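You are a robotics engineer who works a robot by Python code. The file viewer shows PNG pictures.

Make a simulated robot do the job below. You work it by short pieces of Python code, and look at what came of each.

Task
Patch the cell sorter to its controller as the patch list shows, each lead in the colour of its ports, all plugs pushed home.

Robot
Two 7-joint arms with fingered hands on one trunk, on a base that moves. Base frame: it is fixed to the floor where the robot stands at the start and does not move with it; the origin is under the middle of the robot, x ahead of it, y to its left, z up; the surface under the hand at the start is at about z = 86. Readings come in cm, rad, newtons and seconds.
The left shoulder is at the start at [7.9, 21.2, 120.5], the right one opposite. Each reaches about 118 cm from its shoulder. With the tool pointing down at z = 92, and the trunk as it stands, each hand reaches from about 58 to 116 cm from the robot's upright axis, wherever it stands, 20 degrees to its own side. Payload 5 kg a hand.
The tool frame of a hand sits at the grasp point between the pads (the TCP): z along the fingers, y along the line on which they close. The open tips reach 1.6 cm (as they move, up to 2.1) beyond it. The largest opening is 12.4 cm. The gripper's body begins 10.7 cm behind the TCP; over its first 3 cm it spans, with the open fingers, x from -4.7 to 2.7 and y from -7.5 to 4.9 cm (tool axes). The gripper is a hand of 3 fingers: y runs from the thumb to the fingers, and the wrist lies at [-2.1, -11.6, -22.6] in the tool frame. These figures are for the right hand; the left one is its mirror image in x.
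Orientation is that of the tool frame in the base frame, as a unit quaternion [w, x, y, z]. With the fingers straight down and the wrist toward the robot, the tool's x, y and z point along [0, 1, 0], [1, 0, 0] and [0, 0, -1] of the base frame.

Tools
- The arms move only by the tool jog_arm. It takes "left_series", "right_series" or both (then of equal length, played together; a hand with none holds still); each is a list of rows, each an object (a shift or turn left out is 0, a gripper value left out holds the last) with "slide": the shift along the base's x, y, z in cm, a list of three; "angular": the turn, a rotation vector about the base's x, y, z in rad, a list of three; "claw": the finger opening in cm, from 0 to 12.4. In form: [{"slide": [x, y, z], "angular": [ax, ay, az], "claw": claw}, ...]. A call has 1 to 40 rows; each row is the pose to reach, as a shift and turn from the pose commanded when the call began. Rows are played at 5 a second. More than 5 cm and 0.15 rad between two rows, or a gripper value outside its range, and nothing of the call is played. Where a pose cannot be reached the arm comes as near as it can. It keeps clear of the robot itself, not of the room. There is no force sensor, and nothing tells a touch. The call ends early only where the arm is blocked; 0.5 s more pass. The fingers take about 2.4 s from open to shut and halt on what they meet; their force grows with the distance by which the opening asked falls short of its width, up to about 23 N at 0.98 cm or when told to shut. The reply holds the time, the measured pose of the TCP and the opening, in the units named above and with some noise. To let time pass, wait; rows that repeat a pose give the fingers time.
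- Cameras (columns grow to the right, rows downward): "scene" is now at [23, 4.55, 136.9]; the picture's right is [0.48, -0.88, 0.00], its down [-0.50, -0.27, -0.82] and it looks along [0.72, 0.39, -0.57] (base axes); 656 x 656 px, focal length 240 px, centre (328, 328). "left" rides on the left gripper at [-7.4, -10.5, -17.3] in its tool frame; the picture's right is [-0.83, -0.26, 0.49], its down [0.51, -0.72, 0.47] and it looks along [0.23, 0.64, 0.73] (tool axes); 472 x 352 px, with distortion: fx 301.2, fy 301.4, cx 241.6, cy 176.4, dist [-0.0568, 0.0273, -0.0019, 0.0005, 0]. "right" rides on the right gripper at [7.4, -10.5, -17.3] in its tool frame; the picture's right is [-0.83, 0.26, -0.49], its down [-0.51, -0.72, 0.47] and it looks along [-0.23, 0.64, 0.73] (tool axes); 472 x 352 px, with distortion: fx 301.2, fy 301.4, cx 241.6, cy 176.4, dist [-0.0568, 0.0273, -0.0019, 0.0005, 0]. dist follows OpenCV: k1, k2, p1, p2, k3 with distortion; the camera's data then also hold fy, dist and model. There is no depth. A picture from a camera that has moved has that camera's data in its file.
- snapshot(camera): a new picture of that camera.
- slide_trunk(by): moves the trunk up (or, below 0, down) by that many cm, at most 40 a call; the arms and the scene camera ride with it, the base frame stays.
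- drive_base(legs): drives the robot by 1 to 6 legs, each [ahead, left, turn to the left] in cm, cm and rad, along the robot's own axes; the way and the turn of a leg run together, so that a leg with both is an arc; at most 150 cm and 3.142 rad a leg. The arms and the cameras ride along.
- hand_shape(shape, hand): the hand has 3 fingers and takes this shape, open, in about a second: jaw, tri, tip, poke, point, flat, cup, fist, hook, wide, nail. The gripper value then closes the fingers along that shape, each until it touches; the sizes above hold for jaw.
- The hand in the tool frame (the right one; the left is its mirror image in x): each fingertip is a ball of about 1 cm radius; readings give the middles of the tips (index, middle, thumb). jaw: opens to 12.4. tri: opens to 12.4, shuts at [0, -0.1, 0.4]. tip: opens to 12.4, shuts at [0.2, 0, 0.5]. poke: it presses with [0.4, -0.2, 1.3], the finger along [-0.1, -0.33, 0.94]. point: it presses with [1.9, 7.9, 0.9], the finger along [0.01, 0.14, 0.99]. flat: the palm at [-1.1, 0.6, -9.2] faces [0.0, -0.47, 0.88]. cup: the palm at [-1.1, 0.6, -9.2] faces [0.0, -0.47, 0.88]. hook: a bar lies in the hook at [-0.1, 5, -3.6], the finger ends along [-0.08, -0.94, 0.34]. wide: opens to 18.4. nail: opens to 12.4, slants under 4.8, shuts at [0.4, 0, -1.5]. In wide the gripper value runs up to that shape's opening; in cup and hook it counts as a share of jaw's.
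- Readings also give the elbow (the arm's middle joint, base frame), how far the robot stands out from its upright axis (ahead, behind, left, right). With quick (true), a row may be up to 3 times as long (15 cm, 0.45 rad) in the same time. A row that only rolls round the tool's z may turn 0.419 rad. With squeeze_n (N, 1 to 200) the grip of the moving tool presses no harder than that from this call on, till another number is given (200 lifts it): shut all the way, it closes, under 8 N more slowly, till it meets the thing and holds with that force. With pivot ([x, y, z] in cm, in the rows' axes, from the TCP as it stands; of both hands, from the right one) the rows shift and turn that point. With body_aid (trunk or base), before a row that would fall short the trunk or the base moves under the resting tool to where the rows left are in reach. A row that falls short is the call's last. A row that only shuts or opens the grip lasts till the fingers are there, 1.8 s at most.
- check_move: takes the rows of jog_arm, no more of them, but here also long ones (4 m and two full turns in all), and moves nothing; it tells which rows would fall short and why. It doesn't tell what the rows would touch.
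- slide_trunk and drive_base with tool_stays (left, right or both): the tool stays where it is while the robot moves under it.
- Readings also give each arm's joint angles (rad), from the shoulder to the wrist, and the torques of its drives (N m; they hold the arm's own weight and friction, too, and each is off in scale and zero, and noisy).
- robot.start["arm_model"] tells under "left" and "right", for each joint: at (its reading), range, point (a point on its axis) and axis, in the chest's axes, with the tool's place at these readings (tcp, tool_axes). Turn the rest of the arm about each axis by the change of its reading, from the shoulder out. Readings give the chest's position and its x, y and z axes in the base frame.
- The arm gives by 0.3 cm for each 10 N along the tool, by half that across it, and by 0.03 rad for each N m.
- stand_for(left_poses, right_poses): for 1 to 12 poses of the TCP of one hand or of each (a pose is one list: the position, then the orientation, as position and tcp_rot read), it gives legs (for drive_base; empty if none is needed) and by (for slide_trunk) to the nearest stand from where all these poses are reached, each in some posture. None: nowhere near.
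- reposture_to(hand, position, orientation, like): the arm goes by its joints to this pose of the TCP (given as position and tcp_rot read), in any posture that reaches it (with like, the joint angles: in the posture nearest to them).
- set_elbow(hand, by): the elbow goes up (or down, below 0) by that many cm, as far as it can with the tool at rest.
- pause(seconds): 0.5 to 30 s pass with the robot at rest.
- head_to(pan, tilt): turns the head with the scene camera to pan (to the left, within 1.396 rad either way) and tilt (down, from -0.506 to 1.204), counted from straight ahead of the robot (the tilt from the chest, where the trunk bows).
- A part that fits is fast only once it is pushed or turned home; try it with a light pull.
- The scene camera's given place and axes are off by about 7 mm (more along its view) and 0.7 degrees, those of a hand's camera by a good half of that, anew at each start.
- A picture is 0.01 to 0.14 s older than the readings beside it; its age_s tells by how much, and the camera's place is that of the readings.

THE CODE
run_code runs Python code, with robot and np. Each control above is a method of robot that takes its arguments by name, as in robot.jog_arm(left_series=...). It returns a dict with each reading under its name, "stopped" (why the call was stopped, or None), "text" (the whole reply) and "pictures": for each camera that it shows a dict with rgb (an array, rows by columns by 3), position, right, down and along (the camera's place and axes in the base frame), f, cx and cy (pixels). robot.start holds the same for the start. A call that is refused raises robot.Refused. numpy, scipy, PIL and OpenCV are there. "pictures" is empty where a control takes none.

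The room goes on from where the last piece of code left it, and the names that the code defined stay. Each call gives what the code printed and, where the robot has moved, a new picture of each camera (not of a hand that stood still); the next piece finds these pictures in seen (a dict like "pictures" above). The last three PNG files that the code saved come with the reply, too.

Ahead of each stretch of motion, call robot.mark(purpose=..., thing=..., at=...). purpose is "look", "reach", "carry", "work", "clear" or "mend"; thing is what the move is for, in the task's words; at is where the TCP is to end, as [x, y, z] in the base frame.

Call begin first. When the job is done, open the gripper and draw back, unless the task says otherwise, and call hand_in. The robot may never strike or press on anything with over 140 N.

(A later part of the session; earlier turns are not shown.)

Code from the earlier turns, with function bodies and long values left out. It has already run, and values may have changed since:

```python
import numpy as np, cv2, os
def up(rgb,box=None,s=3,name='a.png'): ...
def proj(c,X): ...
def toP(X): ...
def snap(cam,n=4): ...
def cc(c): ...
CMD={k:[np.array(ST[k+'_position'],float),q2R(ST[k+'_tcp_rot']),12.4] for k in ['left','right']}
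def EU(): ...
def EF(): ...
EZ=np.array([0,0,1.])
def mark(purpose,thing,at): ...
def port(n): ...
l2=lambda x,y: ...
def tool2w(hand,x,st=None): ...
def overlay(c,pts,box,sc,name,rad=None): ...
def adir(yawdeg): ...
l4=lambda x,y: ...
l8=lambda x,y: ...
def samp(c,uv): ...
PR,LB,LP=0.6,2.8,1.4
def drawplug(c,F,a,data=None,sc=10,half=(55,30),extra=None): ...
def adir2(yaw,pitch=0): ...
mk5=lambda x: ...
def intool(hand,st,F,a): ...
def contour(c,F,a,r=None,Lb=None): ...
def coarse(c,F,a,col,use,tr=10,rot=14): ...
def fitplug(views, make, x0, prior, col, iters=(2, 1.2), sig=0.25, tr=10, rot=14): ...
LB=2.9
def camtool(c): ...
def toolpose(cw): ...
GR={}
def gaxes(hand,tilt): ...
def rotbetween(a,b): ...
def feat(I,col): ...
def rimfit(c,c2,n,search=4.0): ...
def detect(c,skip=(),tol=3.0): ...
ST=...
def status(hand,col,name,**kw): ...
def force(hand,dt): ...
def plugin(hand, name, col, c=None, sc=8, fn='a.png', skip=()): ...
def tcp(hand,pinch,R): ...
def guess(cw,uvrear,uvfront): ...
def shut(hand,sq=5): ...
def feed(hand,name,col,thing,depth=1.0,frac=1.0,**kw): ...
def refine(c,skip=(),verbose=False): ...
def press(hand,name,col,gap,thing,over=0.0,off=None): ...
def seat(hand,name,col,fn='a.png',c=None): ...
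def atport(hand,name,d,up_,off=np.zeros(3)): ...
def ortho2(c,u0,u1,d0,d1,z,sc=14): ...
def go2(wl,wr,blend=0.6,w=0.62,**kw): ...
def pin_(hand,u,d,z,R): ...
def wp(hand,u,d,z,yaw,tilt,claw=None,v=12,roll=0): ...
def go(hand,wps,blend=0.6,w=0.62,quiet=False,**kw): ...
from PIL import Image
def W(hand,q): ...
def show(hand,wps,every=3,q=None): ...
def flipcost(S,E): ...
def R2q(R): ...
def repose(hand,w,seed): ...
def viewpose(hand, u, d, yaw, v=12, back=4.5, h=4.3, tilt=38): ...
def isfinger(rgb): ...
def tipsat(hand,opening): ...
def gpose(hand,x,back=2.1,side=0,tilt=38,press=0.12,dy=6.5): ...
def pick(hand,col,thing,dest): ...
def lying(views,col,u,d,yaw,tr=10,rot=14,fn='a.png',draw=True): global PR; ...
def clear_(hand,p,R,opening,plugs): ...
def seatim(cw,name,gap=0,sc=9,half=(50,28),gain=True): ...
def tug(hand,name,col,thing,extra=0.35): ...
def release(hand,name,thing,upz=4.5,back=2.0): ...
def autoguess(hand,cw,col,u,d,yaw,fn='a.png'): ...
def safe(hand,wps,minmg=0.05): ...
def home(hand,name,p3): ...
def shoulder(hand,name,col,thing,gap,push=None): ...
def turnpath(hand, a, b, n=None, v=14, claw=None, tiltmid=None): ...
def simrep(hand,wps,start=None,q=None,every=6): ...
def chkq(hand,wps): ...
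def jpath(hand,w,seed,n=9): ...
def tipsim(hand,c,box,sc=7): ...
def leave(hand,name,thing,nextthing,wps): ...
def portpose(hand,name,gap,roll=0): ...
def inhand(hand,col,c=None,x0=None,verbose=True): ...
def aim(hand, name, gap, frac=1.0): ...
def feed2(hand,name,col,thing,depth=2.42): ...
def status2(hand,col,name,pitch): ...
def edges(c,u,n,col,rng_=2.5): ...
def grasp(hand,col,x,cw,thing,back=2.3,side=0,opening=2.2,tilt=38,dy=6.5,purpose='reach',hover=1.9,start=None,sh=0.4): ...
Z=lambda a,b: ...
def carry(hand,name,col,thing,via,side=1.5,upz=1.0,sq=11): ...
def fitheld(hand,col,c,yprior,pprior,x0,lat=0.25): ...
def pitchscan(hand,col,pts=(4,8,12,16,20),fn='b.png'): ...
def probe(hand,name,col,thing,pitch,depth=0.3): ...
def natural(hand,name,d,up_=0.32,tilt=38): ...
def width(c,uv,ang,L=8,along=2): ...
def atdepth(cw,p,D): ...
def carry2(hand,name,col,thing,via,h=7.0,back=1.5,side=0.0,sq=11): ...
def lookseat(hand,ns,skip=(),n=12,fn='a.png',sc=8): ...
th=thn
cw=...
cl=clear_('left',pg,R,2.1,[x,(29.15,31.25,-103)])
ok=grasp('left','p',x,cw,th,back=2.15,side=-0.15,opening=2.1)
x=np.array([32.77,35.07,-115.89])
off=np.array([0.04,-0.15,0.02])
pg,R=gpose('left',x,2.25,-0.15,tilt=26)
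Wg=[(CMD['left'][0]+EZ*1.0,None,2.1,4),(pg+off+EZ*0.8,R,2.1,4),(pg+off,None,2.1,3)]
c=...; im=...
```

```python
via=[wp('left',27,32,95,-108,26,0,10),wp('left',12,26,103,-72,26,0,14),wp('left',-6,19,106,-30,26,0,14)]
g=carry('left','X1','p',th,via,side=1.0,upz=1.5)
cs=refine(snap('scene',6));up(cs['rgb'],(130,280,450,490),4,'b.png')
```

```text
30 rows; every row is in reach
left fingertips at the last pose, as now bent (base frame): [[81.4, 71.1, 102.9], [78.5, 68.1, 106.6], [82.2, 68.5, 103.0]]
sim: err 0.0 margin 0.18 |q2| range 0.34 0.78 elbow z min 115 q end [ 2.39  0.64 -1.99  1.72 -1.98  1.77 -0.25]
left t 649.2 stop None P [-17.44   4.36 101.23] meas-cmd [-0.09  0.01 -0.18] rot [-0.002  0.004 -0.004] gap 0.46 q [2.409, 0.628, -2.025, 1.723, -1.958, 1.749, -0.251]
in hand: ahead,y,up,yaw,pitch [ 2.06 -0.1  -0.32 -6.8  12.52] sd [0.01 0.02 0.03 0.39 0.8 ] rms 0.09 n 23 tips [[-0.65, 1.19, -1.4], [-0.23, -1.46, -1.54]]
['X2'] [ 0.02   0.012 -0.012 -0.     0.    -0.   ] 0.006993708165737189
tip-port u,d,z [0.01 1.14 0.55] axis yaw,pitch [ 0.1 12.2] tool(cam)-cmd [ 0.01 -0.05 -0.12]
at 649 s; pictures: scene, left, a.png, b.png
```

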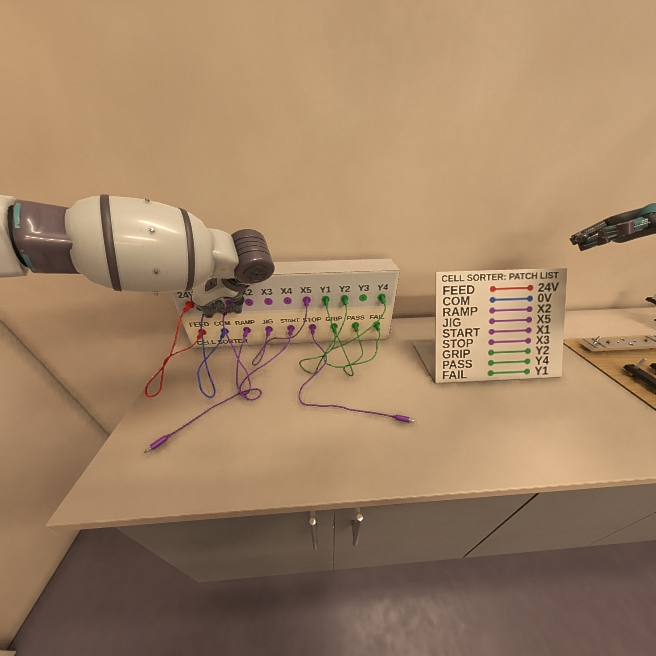

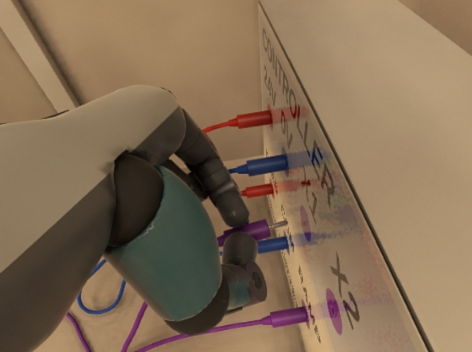

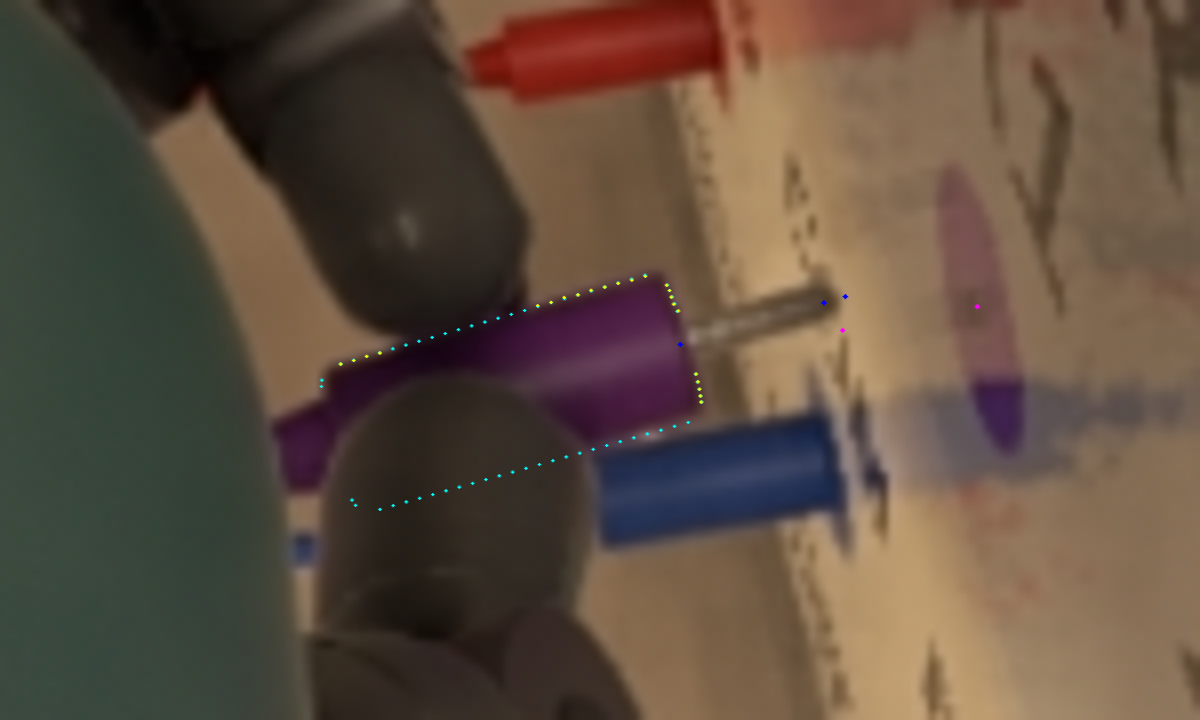

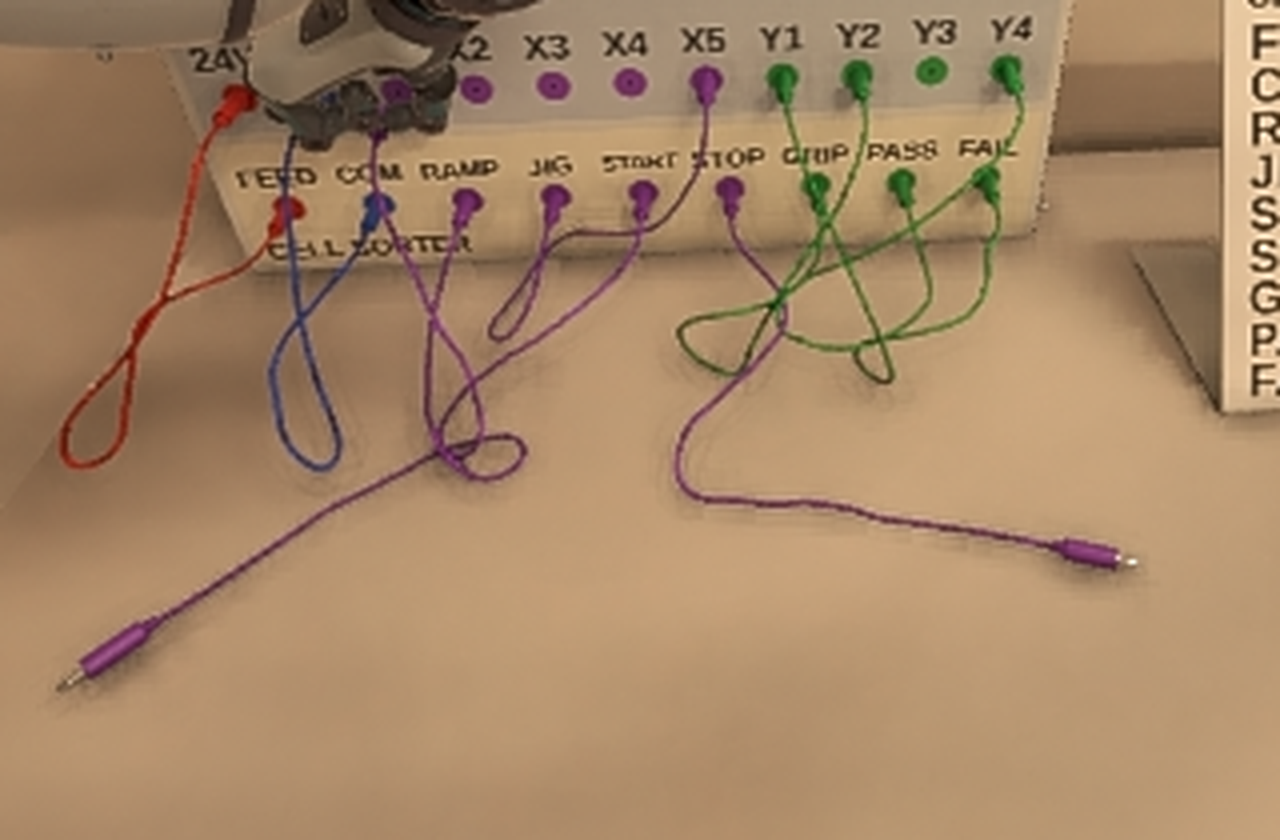

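```python
pitchscan('left','p',pts=(6,8,10,12,14))
print('cam',toP(GR['left']['cw']['position']).round(2))
cs=refine(snap('scene',16),verbose=True);im=np.clip((cs['rgb']/200.)**0.6*245,0,255).astype(np.uint8);up(im,(205,285,255,325),20,'a.png')
g=GR['left'];print([((proj(cs,X)[0]+0.5-(205,285))*20).round(0) for X in (port('X1'),g['tip'],g['tip']-g['aw']*1.4,g['tip']-g['aw']*4.3,g['tip']-g['aw']*5.1)])
```

```text
[ 2.08 -0.1  -0.32 -2.77  6.  ] 0.095 22 tip in zoom [1086.  219.]
[ 2.09 -0.1  -0.32 -4.    8.  ] 0.113 23 tip in zoom [1092.  219.]
[ 2.08 -0.1  -0.32 -5.25 10.  ] 0.097 22 tip in zoom [1091.  220.]
[ 2.06 -0.1  -0.32 -6.49 12.  ] 0.086 22 tip in zoom [1088.  222.]
[ 2.05 -0.1  -0.32 -7.75 14.  ] 0.08 22 tip in zoom [1085.  223.]
cam [ -7.16   4.24 120.23]
['X3', 'X4', 'Y3'] [-0.002  0.014 -0.007 -0.    -0.     0.   ] 0.04371757944096544
[array([489., 360.]), array([459., 366.]), array([439., 431.]), array([393., 571.]), array([380., 611.])]
at 649 s; pictures: b.png, a.png
```

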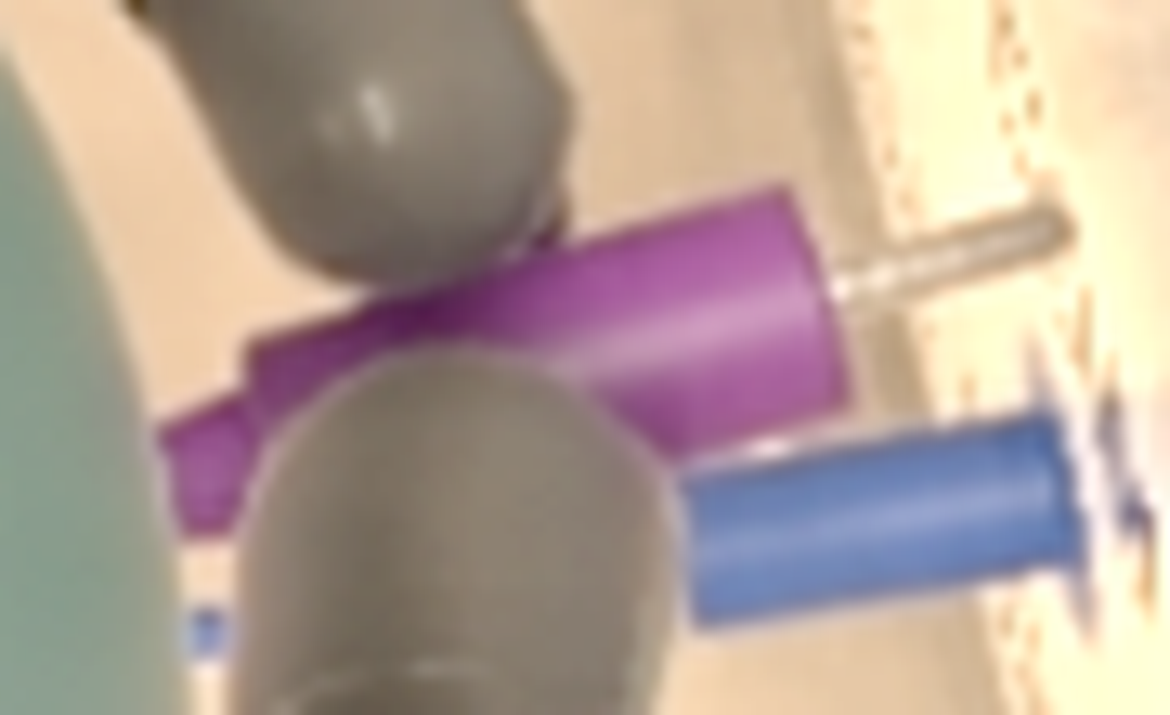

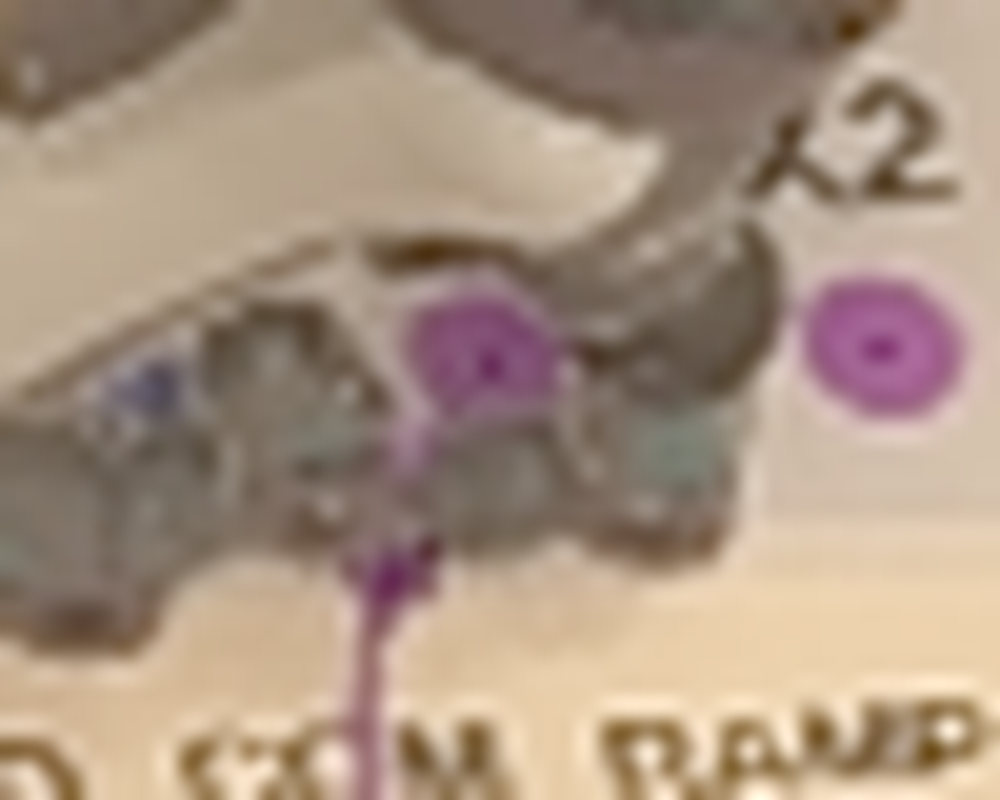

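```python
MAXP=6.0
def aim(hand,name,gap,frac=1.0):
    # pin tip 'gap' before the port; up to MAXP degrees of pitch are left for the socket to straighten in the pinch
    g=GR[hand];x=g['x'];U=gaxes(hand,g['tilt'])[2];dp=-np.radians(np.clip(x[4],-MAXP,MAXP))
    a2=g['a']+dp*(U-(U@g['a'])*g['a']);a2/=np.linalg.norm(a2)
    dR=rotbetween(g['Rw']@a2,EF());R=dR@g['Rw'];piv=g['F']-g['a']*x[0]
    w=np.clip((0.0-gap)/0.9,0,1);tip_t=piv+((1-w)*g['a']+w*a2)*(x[0]+LP)
    p=port(name)-EF()*gap-R@tip_t
    return g['cmd'][0]+p-g['pw'],dR@g['cmd'][1]
g=probe('left','X1','p',th,11.5,depth=0.4)
print('cam',toP(g['cw']['position']).round(1))
cs=refine(snap('scene',16));im=np.clip((cs['rgb']/200.)**0.6*245,0,255).astype(np.uint8);up(im,(205,285,255,325),16,'b.png')
```

```text
['X2'] [ 0.02   0.011 -0.011 -0.     0.    -0.   ] 0.006985537191610547
[ 2.07 -0.1  -0.32 -6.12 11.5 ] rms 0.09 tip-port [-0.03  1.12  0.49] axis yaw,pitch [ 0.8 11.1]
left t 650.9 stop None P [-17.36   3.05 101.25] meas-cmd [0.   0.06 0.03] rot [ 0.003 -0.003  0.003] gap 0.45 q [2.4, 0.597, -2.016, 1.634, -1.908, 1.756, -0.358]
force [-0.1  2.7  0.4]
[ 1.79 -0.12 -0.32 -2.83 11.5 ] rms 0.1 tip-port [-0.11 -0.06  0.13] axis yaw,pitch [3.4 6.4]
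cam [ -7.    1.4 120. ]
at 651 s; pictures: scene, left, a.png, b.png
```

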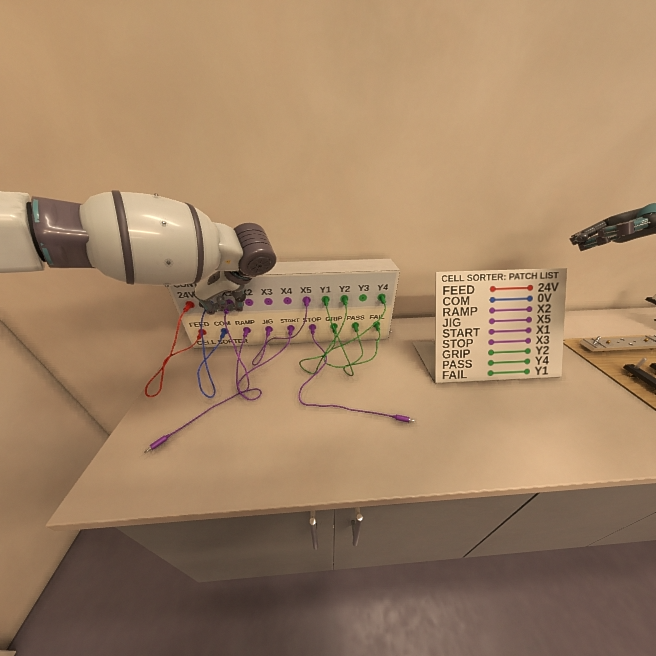

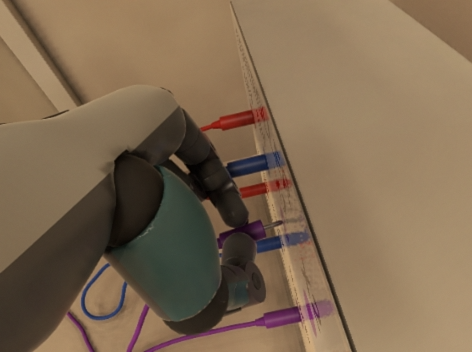

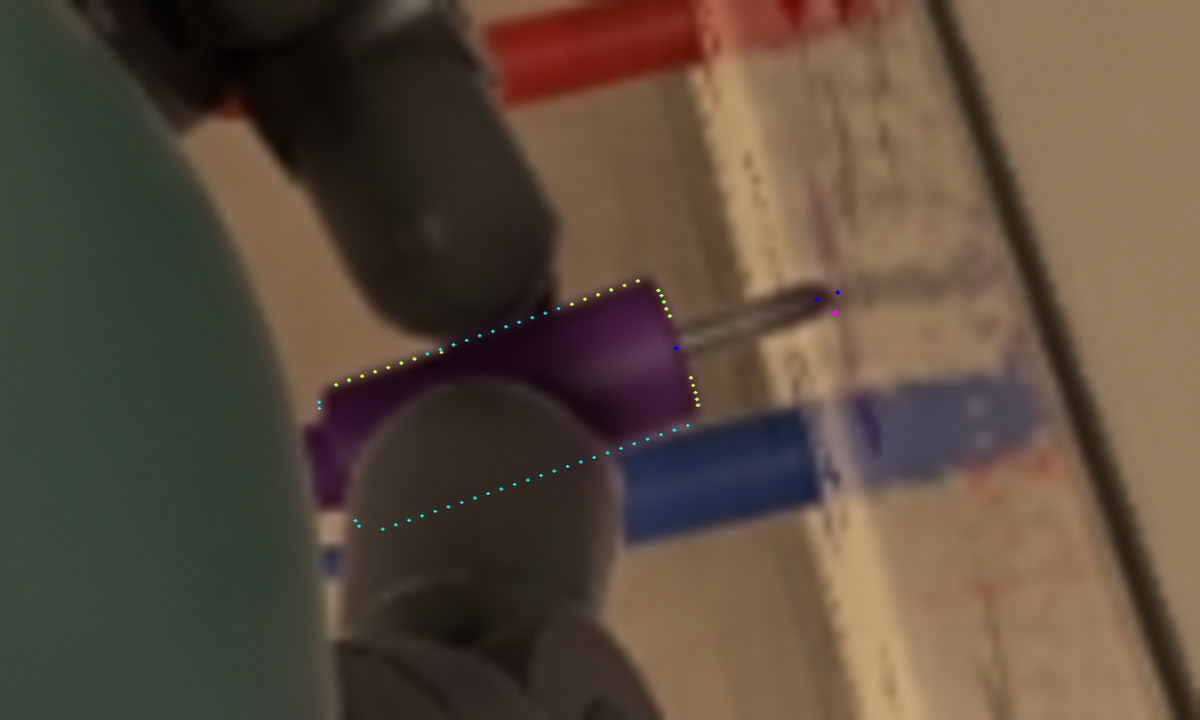

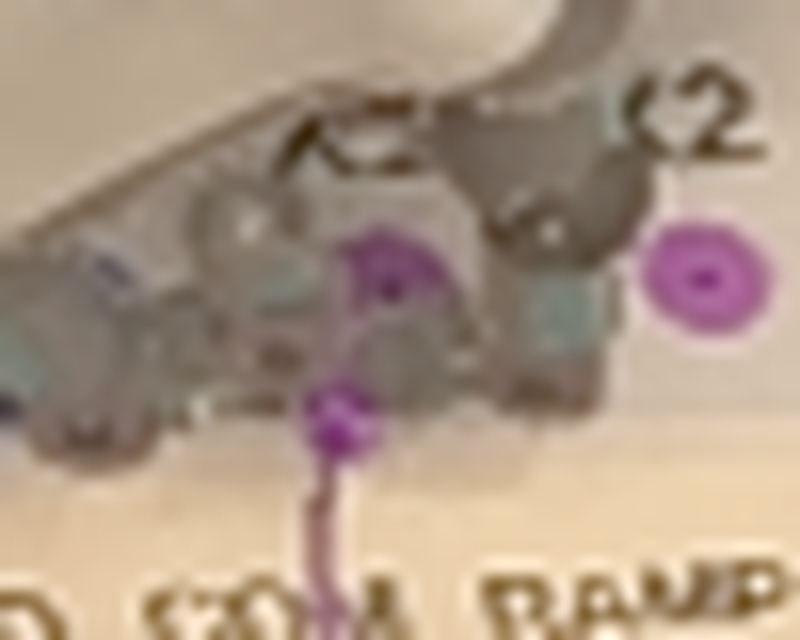

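```python
c=snap('left',16);o=(205,205)
im=np.clip((c['rgb']/150.)**0.7*235,0,255).astype(np.uint8);up(im,(o[0],o[1],o[0]+100,o[1]+55),12,'a.png')
for pt in (4,8,12,16,20,24):
    x_,sd,rms,(F,a),ct,data=fitheld('left','p',c,(-5,10),(pt,0.1),GR['left']['x'])
    print(x_.round(2),round(rms,3),data[0][1].sum(),'tip in zoom',((proj(ct,F+a*LP)[0]+0.5-o)*12).round(0))
cr=refine(snap('right',16));uv=proj(cr,port('X1'))[0];print(uv,toP(cr['position']).round(1))
u0,v0=int(uv[0]),int(uv[1]);up(cr['rgb'],(max(0,u0-30),v0-25,u0+30,v0+35),14,'b.png')
```

```text
[ 1.78 -0.12 -0.32  1.81  4.  ] 0.1 24 tip in zoom [934. 199.]
[ 1.81 -0.12 -0.32 -0.58  8.  ] 0.137 25 tip in zoom [945. 197.]
[ 1.79 -0.12 -0.32 -3.03 12.  ] 0.108 24 tip in zoom [943. 199.]
[ 1.76 -0.12 -0.32 -5.57 16.  ] 0.091 24 tip in zoom [938. 202.]
[ 1.75 -0.12 -0.32 -8.22 20.  ] 0.104 24 tip in zoom [931. 206.]
[  1.75  -0.12  -0.32 -11.02  24.  ] 0.142 24 tip in zoom [922. 211.]
[ 79.342 244.901] [ 83.7  15.5 137.4]
at 651 s; pictures: a.png, b.png
```

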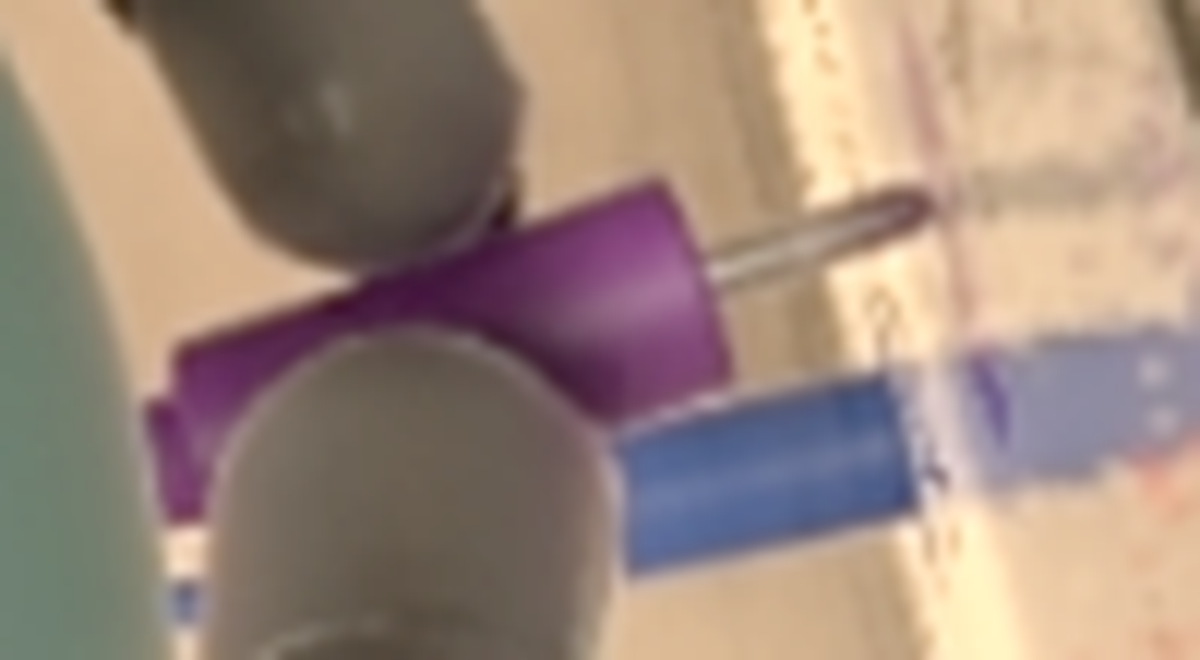

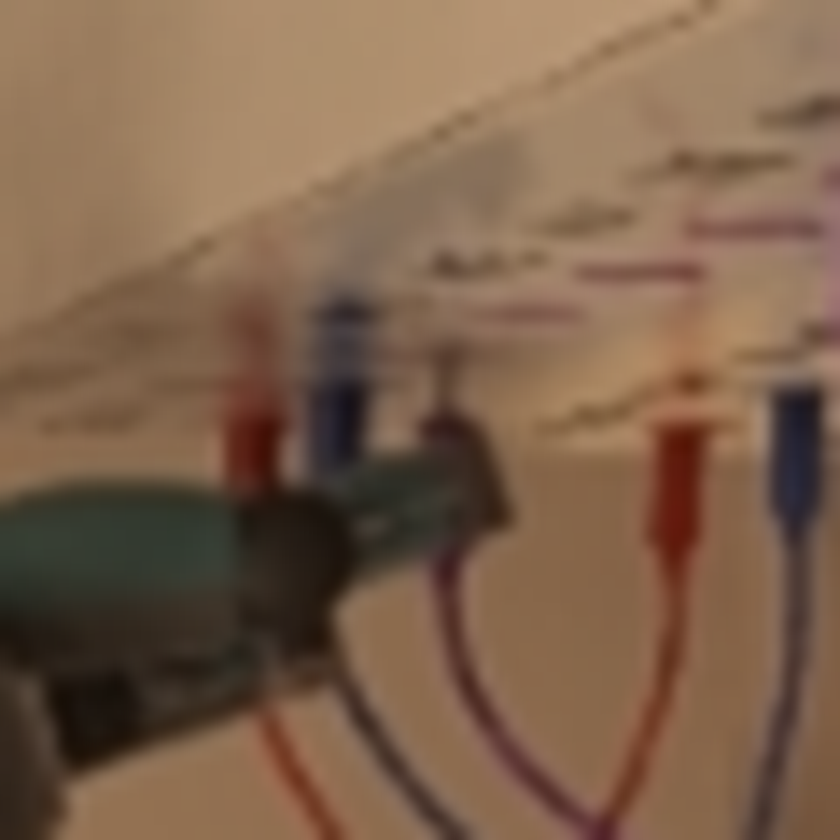

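```python
cr0=snap('right',40);cr=cc(cr0);I=cr0['rgb'].astype(float)
im=np.clip((I/140.)**0.8*235,0,255).astype(np.uint8);up(im,(60,232,112,268),22,'b.png')
def cen(row,x0,hw,ch=1):
    xs=np.arange(int(round(x0))-hw,int(round(x0))+hw+1);p=I[row,xs,ch];bg=np.linspace(p[0],p[-1],len(p));w=np.clip(bg-p,0,None)
    return round(float((w*xs).sum()/w.sum()),2),round(float(w.max()),1)
for n in ['24V','0V','X1','X2','X3','X4','FEED','COM']: print(n,proj(cr,port(n))[0].round(2),proj(cr,port(n)-EF()*1.5)[0].round(2),proj(cr,port(n)-EF()*3.3)[0].round(2))
print('24V',[(r,cen(r,66.5,4)) for r in range(250,254)]);print('0V',[(r,cen(r,72.5,3)) for r in range(248,253)])
print('FEED',[(r,cen(r,97,4)) for r in range(252,258)]);print('COM',[(r,cen(r,105.5,4)) for r in range(249,256)])
print('pin',[(r,cen(r,80.5,2)) for r in range(244,250)]);print('relief',[(r,cen(r,80.5,3)) for r in range(259,266)])
cwl=refine(c);pw,Rw=toolpose(cwl)
for pt in (0,4,8,12,16):
    x_,sd,rms,(F,a),ct,data=fitheld('left','p',c,(-5,10),(pt,0.1),GR['left']['x'])
    Fw=pw+Rw@F;aw=Rw@a;print(pt,x_.round(2),round(rms,3),'tip-port',(toP(Fw+aw*LP)-toP(port('X1'))).round(2),'in right cam: pin mid',proj(cr,Fw+aw*0.7)[0].round(2),'relief',proj(cr,Fw-aw*3.5)[0].round(2))
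```

```text
24V [ 66.8  249.75] [ 66.41 254.28] [ 65.93 259.76]
0V [ 72.83 247.42] [ 72.45 252.11] [ 72.   257.79]
X1 [ 79.34 244.9 ] [ 78.98 249.76] [ 78.54 255.66]
X2 [ 86.39 242.17] [ 86.05 247.22] [ 85.64 253.35]
X3 [ 94.04 239.21] [ 93.73 244.46] [ 93.35 250.84]
X4 [102.38 235.98] [102.1  241.45] [101.76 248.1 ]
FEED [ 97.21 250.17] [ 96.98 254.42] [ 96.7  259.57]
COM [105.57 247.47] [105.37 251.9 ] [105.12 257.27]
24V [(250, (66.69, 75.5)), (251, (66.59, 79.1)), (252, (66.6, 73.9)), (253, (66.88, 42.2))]
0V [(248, (72.87, 47.0)), (249, (72.92, 48.7)), (250, (72.7, 59.7)), (251, (72.57, 46.7)), (252, (72.28, 24.5))]
FEED [(252, (97.07, 72.0)), (253, (96.97, 72.0)), (254, (96.89, 73.0)), (255, (96.83, 74.5)), (256, (96.8, 75.5)), (257, (96.71, 75.0))]
COM [(249, (105.5, 79.0)), (250, (105.63, 75.0)), (251, (105.41, 62.2)), (252, (105.43, 52.5)), (253, (105.43, 54.0)), (254, (105.42, 55.5)), (255, (105.45, 55.2))]
pin [(244, (80.34, 17.0)), (245, (80.43, 24.0)), (246, (80.43, 26.0)), (247, (80.37, 34.5)), (248, (80.22, 41.5)), (249, (79.95, 37.0))]
relief [(259, (80.4, 55.0)), (260, (80.32, 62.0)), (261, (80.36, 50.0)), (262, (80.57, 52.3)), (263, (80.67, 55.3)), (264, (80.88, 56.3)), (265, (81.12, 52.0))]
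0 [ 1.76 -0.12 -0.32  4.18  0.  ] 0.093 tip-port [-0.49  0.01 -0.5 ] in right cam: pin mid [ 80.22 247.35] relief [ 78.92 260.51]
4 [ 1.78 -0.12 -0.32  1.81  4.  ] 0.1 tip-port [-0.37 -0.04 -0.29] in right cam: pin mid [ 79.79 247.15] relief [ 79.24 260.54]
8 [ 1.81 -0.12 -0.32 -0.58  8.  ] 0.137 tip-port [-0.23 -0.08 -0.07] in right cam: pin mid [ 79.34 246.96] relief [ 79.56 260.48]
12 [ 1.79 -0.12 -0.32 -3.03 12.  ] 0.108 tip-port [-0.09 -0.05  0.15] in right cam: pin mid [ 78.89 246.99] relief [ 79.87 260.57]
16 [ 1.76 -0.12 -0.32 -5.57 16.  ] 0.091 tip-port [ 0.05 -0.    0.37] in right cam: pin mid [ 78.45 247.07] relief [ 80.19 260.61]
at 651 s; pictures: b.png
```

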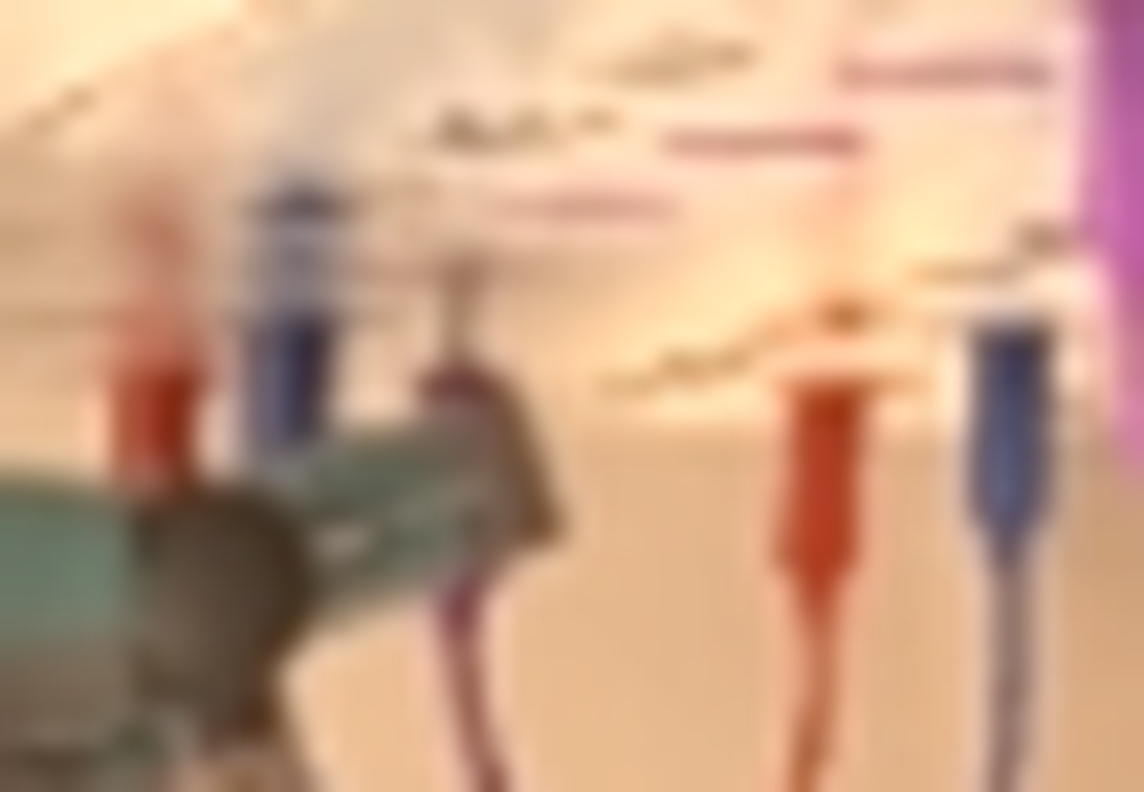

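```python
def fitheld2(hand,col,c,upprior,yprior,pprior,x0,lat=0.6):
    ct=camtool(c);A,Y,U=gaxes(hand,GR[hand]['tilt']);t=np.array(ST[hand+'_fingertips']);mid=(t[0]+t[2])/2
    def mk(x):
        yw_,pt_=np.radians(x[3:5]);a=(A*np.cos(yw_)+Y*np.sin(yw_))*np.cos(pt_)+U*np.sin(pt_)
        return mid+Y*x[1]+U*x[2]+a*x[0],a
    x0=np.array(x0,float)
    x,sd,data,rms=fitplug([(ct,1)],mk,x0,lambda x:np.array([(x[0]-x0[0])/1,(x[1]-0.05)/lat,(x[2]-upprior[0])/upprior[1],(x[3]-yprior[0])/yprior[1],(x[4]-pprior[0])/pprior[1]]),col,tr=6,rot=8)
    return x,sd,rms,mk(x),ct,data
cs=refine(snap('scene',30));o=(212,292);sc=26
im=np.clip((cs['rgb']/200.)**0.6*245,0,255).astype(np.uint8)
base=np.array(Image.fromarray(im[o[1]:o[1]+32,o[0]:o[0]+34]).resize((34*sc,32*sc),Image.BICUBIC))
print(ST['left_fingertips'])
for (upv,pt),colr in zip([(-0.32,11.5),(-0.32,6.7),(-0.55,6.7),(-0.75,6.7)],[(255,0,0),(255,255,0),(0,255,0),(0,255,255)]):
    x_,sd,rms,(F,a),ct,data=fitheld2('left','p',c,(upv,0.01),(-5,10),(pt,0.1),GR['left']['x'])
    Fw=pw+Rw@F;aw=Rw@a;print(upv,pt,x_.round(2),round(rms,3),'tip-port',(toP(Fw+aw*LP)-toP(port('X1'))).round(2),'right cam: pin',proj(cr,Fw+aw*0.7)[0].round(2),'relief',proj(cr,Fw-aw*3.5)[0].round(2))
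    e1=np.cross(aw,EZ);e1/=np.linalg.norm(e1);e2=np.cross(e1,aw)
    for t_ in np.linspace(0,2*np.pi,24):
        uv=(proj(cs,Fw-aw*LB+0.6*(np.cos(t_)*e1+np.sin(t_)*e2))[0]+0.5-o)*sc;cv2.circle(base,tuple(int(k) for k in uv),2,colr,-1)
    for s_ in (LP,-3.75):
        uv=(proj(cs,Fw+aw*s_)[0]+0.5-o)*sc;cv2.circle(base,tuple(int(k) for k in uv),4,colr,-1)
x_,sd,rms,(F,a),ct,data=fitheld2('left','p',c,(-0.5,2),(-5,10),(6.7,2),GR['left']['x']);print('free',x_.round(2),sd.round(2),round(rms,3))
uv=(proj(cs,port('X1'))[0]+0.5-o)*sc;cv2.drawMarker(base,tuple(int(k) for k in uv),(255,255,255),cv2.MARKER_CROSS,12,1)
Image.fromarray(base).save('a.png')
```

```text
[[-0.65, 1.19, -1.4], [1.27, -0.27, -6.9], [-0.18, -1.54, -1.62]]
-0.32 11.5 [ 1.79 -0.12 -0.32 -2.77 11.5 ] 0.122 tip-port [-0.11 -0.06  0.13] right cam: pin [ 78.95 246.98] relief [ 79.83 260.55]
-0.32 6.7 [ 1.8  -0.12 -0.32  0.18  6.7 ] 0.128 tip-port [-0.27 -0.07 -0.14] right cam: pin [ 79.49 247.02] relief [ 79.46 260.51]
-0.55 6.7 [ 1.83  0.02 -0.55  0.2   6.7 ] 0.092 tip-port [-0.42 -0.07 -0.36] right cam: pin [ 80.07 247.1 ] relief [ 80.05 260.55]
-0.75 6.7 [ 1.87  0.13 -0.75  0.23  6.7 ] 0.083 tip-port [-0.54 -0.07 -0.56] right cam: pin [ 80.58 247.17] relief [ 80.57 260.59]
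free [ 1.84  0.08 -0.66  0.73  5.83] [0.14 0.51 0.86 1.14 1.86] 0.082
at 651 s; pictures: a.png
```

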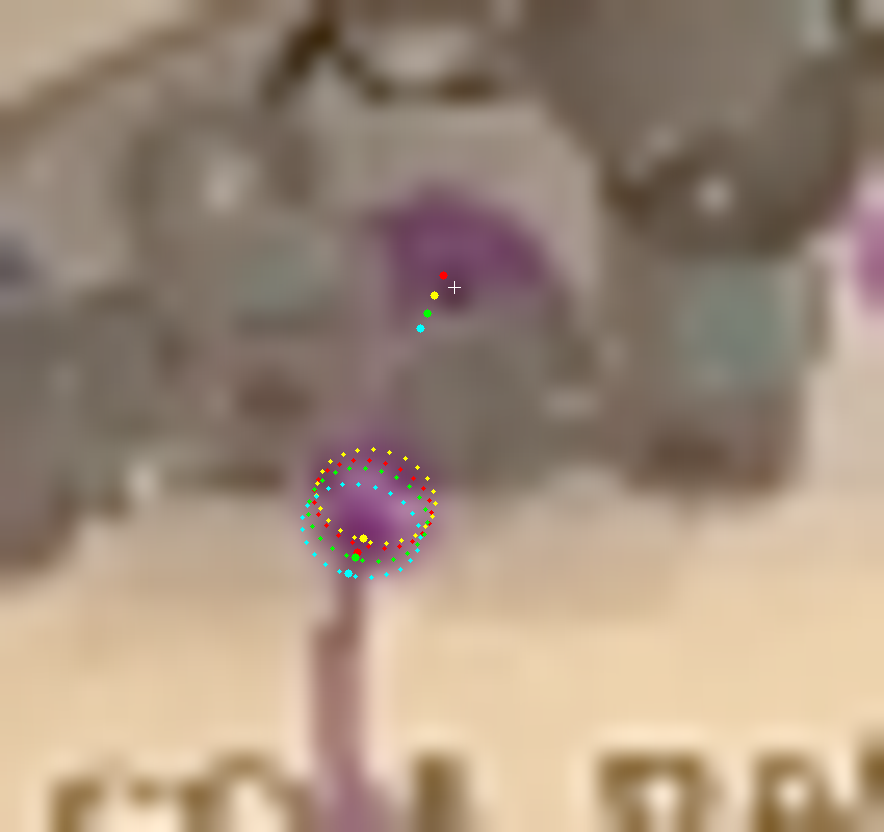

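```python
MAXP=4.0
def status3(hand,col,name,upprior,pprior,n=10,fn='a.png'):
    c=snap(hand,n);x_,sd,rms,(F,a),ct,data=fitheld2(hand,col,c,upprior,(-3,10),pprior,GR[hand]['x'])
    g=GR[hand];g.update(x=x_,F=F,a=a,data=data,ct=ct);cw=refine(c,verbose=True);pw,Rw=toolpose(cw)
    tip=pw+Rw@(F+a*LP);e=toP(tip)-toP(port(name));aw=Rw@a
    g.update(pw=pw,Rw=Rw,cw=cw,tip=tip,aw=aw,err=e,cmd=[CMD[hand][0].copy(),CMD[hand][1].copy()])
    print(x_.round(2),'sd',sd.round(2),'rms',round(rms,3),'tip-port',e.round(2),'axis yaw,pitch',np.degrees([np.arcsin(-aw@EU()),np.arcsin(aw[2])]).round(1),'cam d',toP(cw['position'])[1].round(1))
    Image.fromarray(drawplug(cw,pw+Rw@F,aw,data[0][2],sc=8,half=(75,45),extra=[port(name)-EF()*t for t in (0,max(e[1],0))])).save(fn);return g
def sideview(name,fn='b.png',n=30):
    global I
    g=GR['left'];c0=snap('right',n);cr=cc(c0);I=c0['rgb'].astype(float);Fw=g['tip']-g['aw']*LP
    P=proj(cr,[Fw+g['aw']*0.75,Fw-g['aw']*3.5,port(name)]);u0,v0=int(P[2][0])-20,int(P[2][1])-10
    up(np.clip((I/160.)**0.8*235,0,255).astype(np.uint8),(u0,v0,u0+44,v0+36),22,fn)
    print('predicted pin',P[0].round(2),'relief',P[1].round(2),'port',P[2].round(2))
    r=int(round(P[0][1]-1));print(' pin',[(k,cen(k,P[0][0],2)) for k in range(r-2,r+3)])
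    r=int(round(P[1][1]-1));print(' relief',[(k,cen(k,P[1][0],3)) for k in range(r-2,r+3)])
g=status3('left','p','X1',(-0.67,0.02),(6.5,0.3))
p1,R1=aim('left','X1',0.6)
mark('mend',th+', line its pin up with X1',p1)
go('left',[(CMD['left'][0]-EF()*0.65,None,0,3),(p1,R1,0,2.5)],blend=0.2,w=0.3)
g=status3('left','p','X1',(-0.67,0.1),(6.5,1.5));sideview('X1')
```

```text
[ 1.85  0.09 -0.67  0.35  6.48] sd [0.01 0.01 0.02 0.35 0.3 ] rms 0.083 tip-port [-0.5  -0.07 -0.49] axis yaw,pitch [6.7 1.4] cam d 1.4
left t 652.4 stop None P [-17.22   3.58 101.61] meas-cmd [-0.01 -0.04  0.03] rot [ 0.005 -0.     0.002] gap 0.45 q [2.419, 0.648, -2.026, 1.728, -1.986, 1.695, -0.389]
['X2'] [ 0.038  0.045 -0.029 -0.     0.    -0.   ] 0.015666127569318178
[ 1.84  0.06 -0.67  1.86  6.68] sd [0.02 0.06 0.1  0.88 1.4 ] rms 0.078 tip-port [-0.08  0.59 -0.03] axis yaw,pitch [1.5 4.1] cam d 4.1
predicted pin [ 79.31 248.97] relief [ 79.45 262.88] port [ 79.42 244.94]
 pin [(246, (79.14, 10.0)), (247, (79.04, 24.5)), (248, (79.08, 26.5)), (249, (79.14, 27.5)), (250, (79.14, 33.0))]
 relief [(260, (79.69, 2.8)), (261, (79.55, 17.0)), (262, (79.31, 23.0)), (263, (79.59, 32.3)), (264, (79.73, 43.3))]
at 652 s; pictures: scene, left, a.png, b.png
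```

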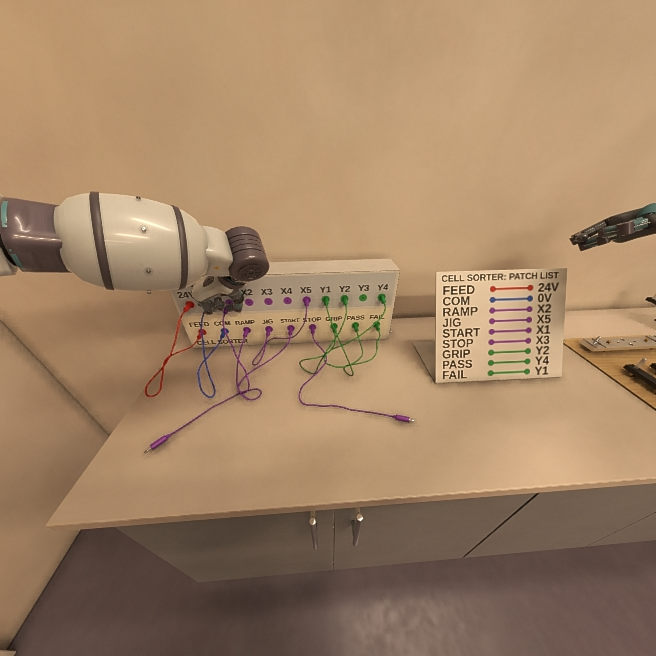

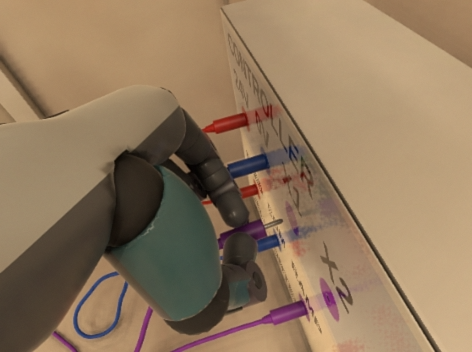

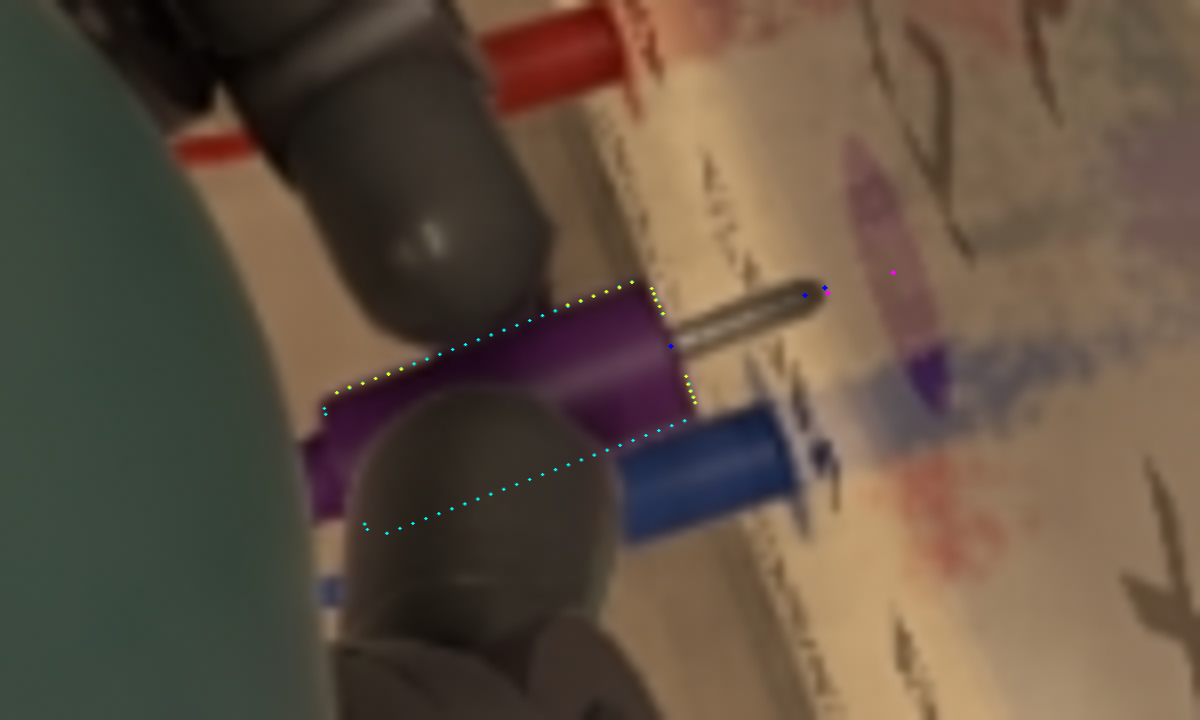

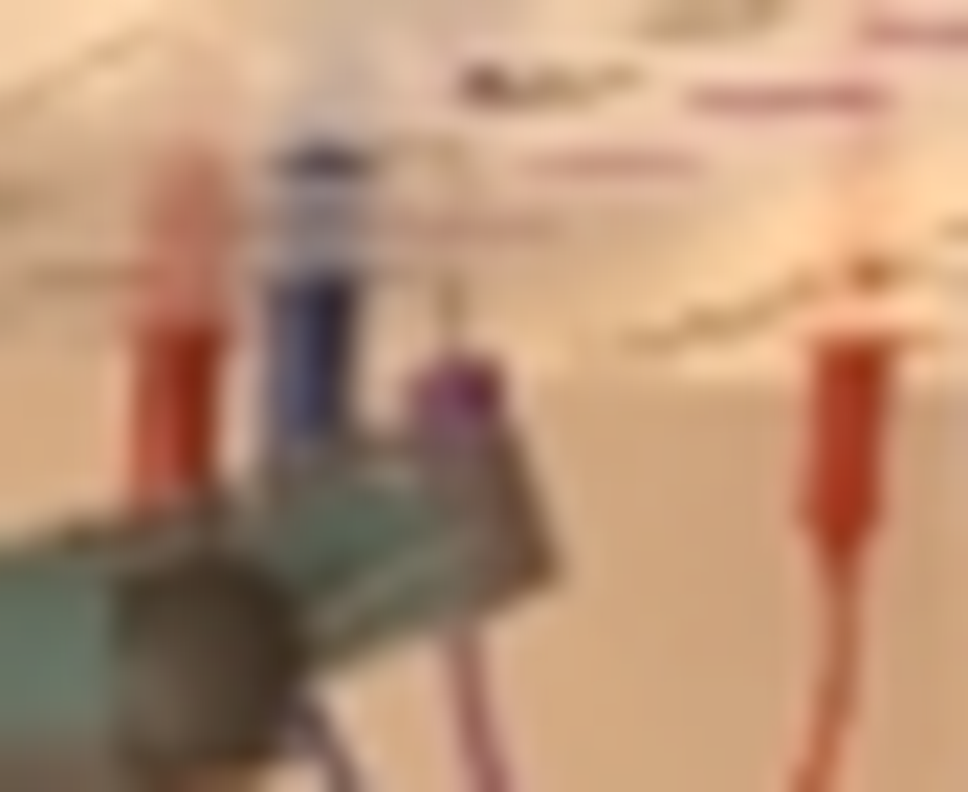

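```python
def enter(hand,name,thing,depth=0.45,final=2.6):
    GR[hand]['tq']=np.array(ST[hand+'_joint torques']);GR[hand]['pre']={k:GR[hand][k] for k in ('x','F','a','pw','Rw','err')}
    p1,R1=aim(hand,name,0.25);p0,_=aim(hand,name,0.0);p2=p0+EF()*depth
    GR[hand]['plan']=[aim(hand,name,-k)[0] for k in (0.6,1.0,final)]
    mark('work',thing+', push the plug home in '+name,p2)
    go(hand,[(p1,R1,0,2),(p2,None,0,1.2)],blend=0.2,w=0.25)
    print('force',force(hand,np.array(ST[hand+'_joint torques'])-GR[hand]['tq']))
g=status3('left','p','X1',(-0.67,0.02),(7.2,0.1))
enter('left','X1',th,0.45)
g=status3('left','p','X1',(-0.67,0.05),(7.2,0.5));sideview('X1')
```

```text
['X2'] [ 0.038  0.045 -0.029 -0.     0.    -0.   ] 0.015712664077796035
[ 1.85  0.06 -0.67  1.53  7.2 ] sd [0.01 0.01 0.02 0.31 0.1 ] rms 0.077 tip-port [-0.06  0.58 -0.  ] axis yaw,pitch [1.2 4.6] cam d 4.1
left t 653.7 stop None P [-17.29   2.7  101.56] meas-cmd [-0.06  0.1  -0.06] rot [0.005 0.001 0.004] gap 0.45 q [2.419, 0.639, -2.033, 1.7, -1.983, 1.672, -0.428]
force [-0.1  2.3 -0.5]
[ 1.83  0.06 -0.67  0.24  7.2 ] sd [0.01 0.03 0.05 0.44 0.5 ] rms 0.066 tip-port [ 0.01 -0.31  0.21] axis yaw,pitch [-1.4  3.9] cam d 3.2
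predicted pin [ 78.71 245.93] relief [ 78.54 259.88] port [ 79.35 244.86]
 pin [(243, (79.58, 11.0)), (244, (79.44, 14.2)), (245, (79.37, 12.5)), (246, (79.44, 8.0)), (247, (79.12, 22.0))]
 relief [(257, (80.0, 3.5)), (258, (79.53, 16.7)), (259, (79.07, 19.5)), (260, (79.24, 42.0)), (261, (79.22, 53.0))]
at 654 s; pictures: scene, left, a.png, b.png
```

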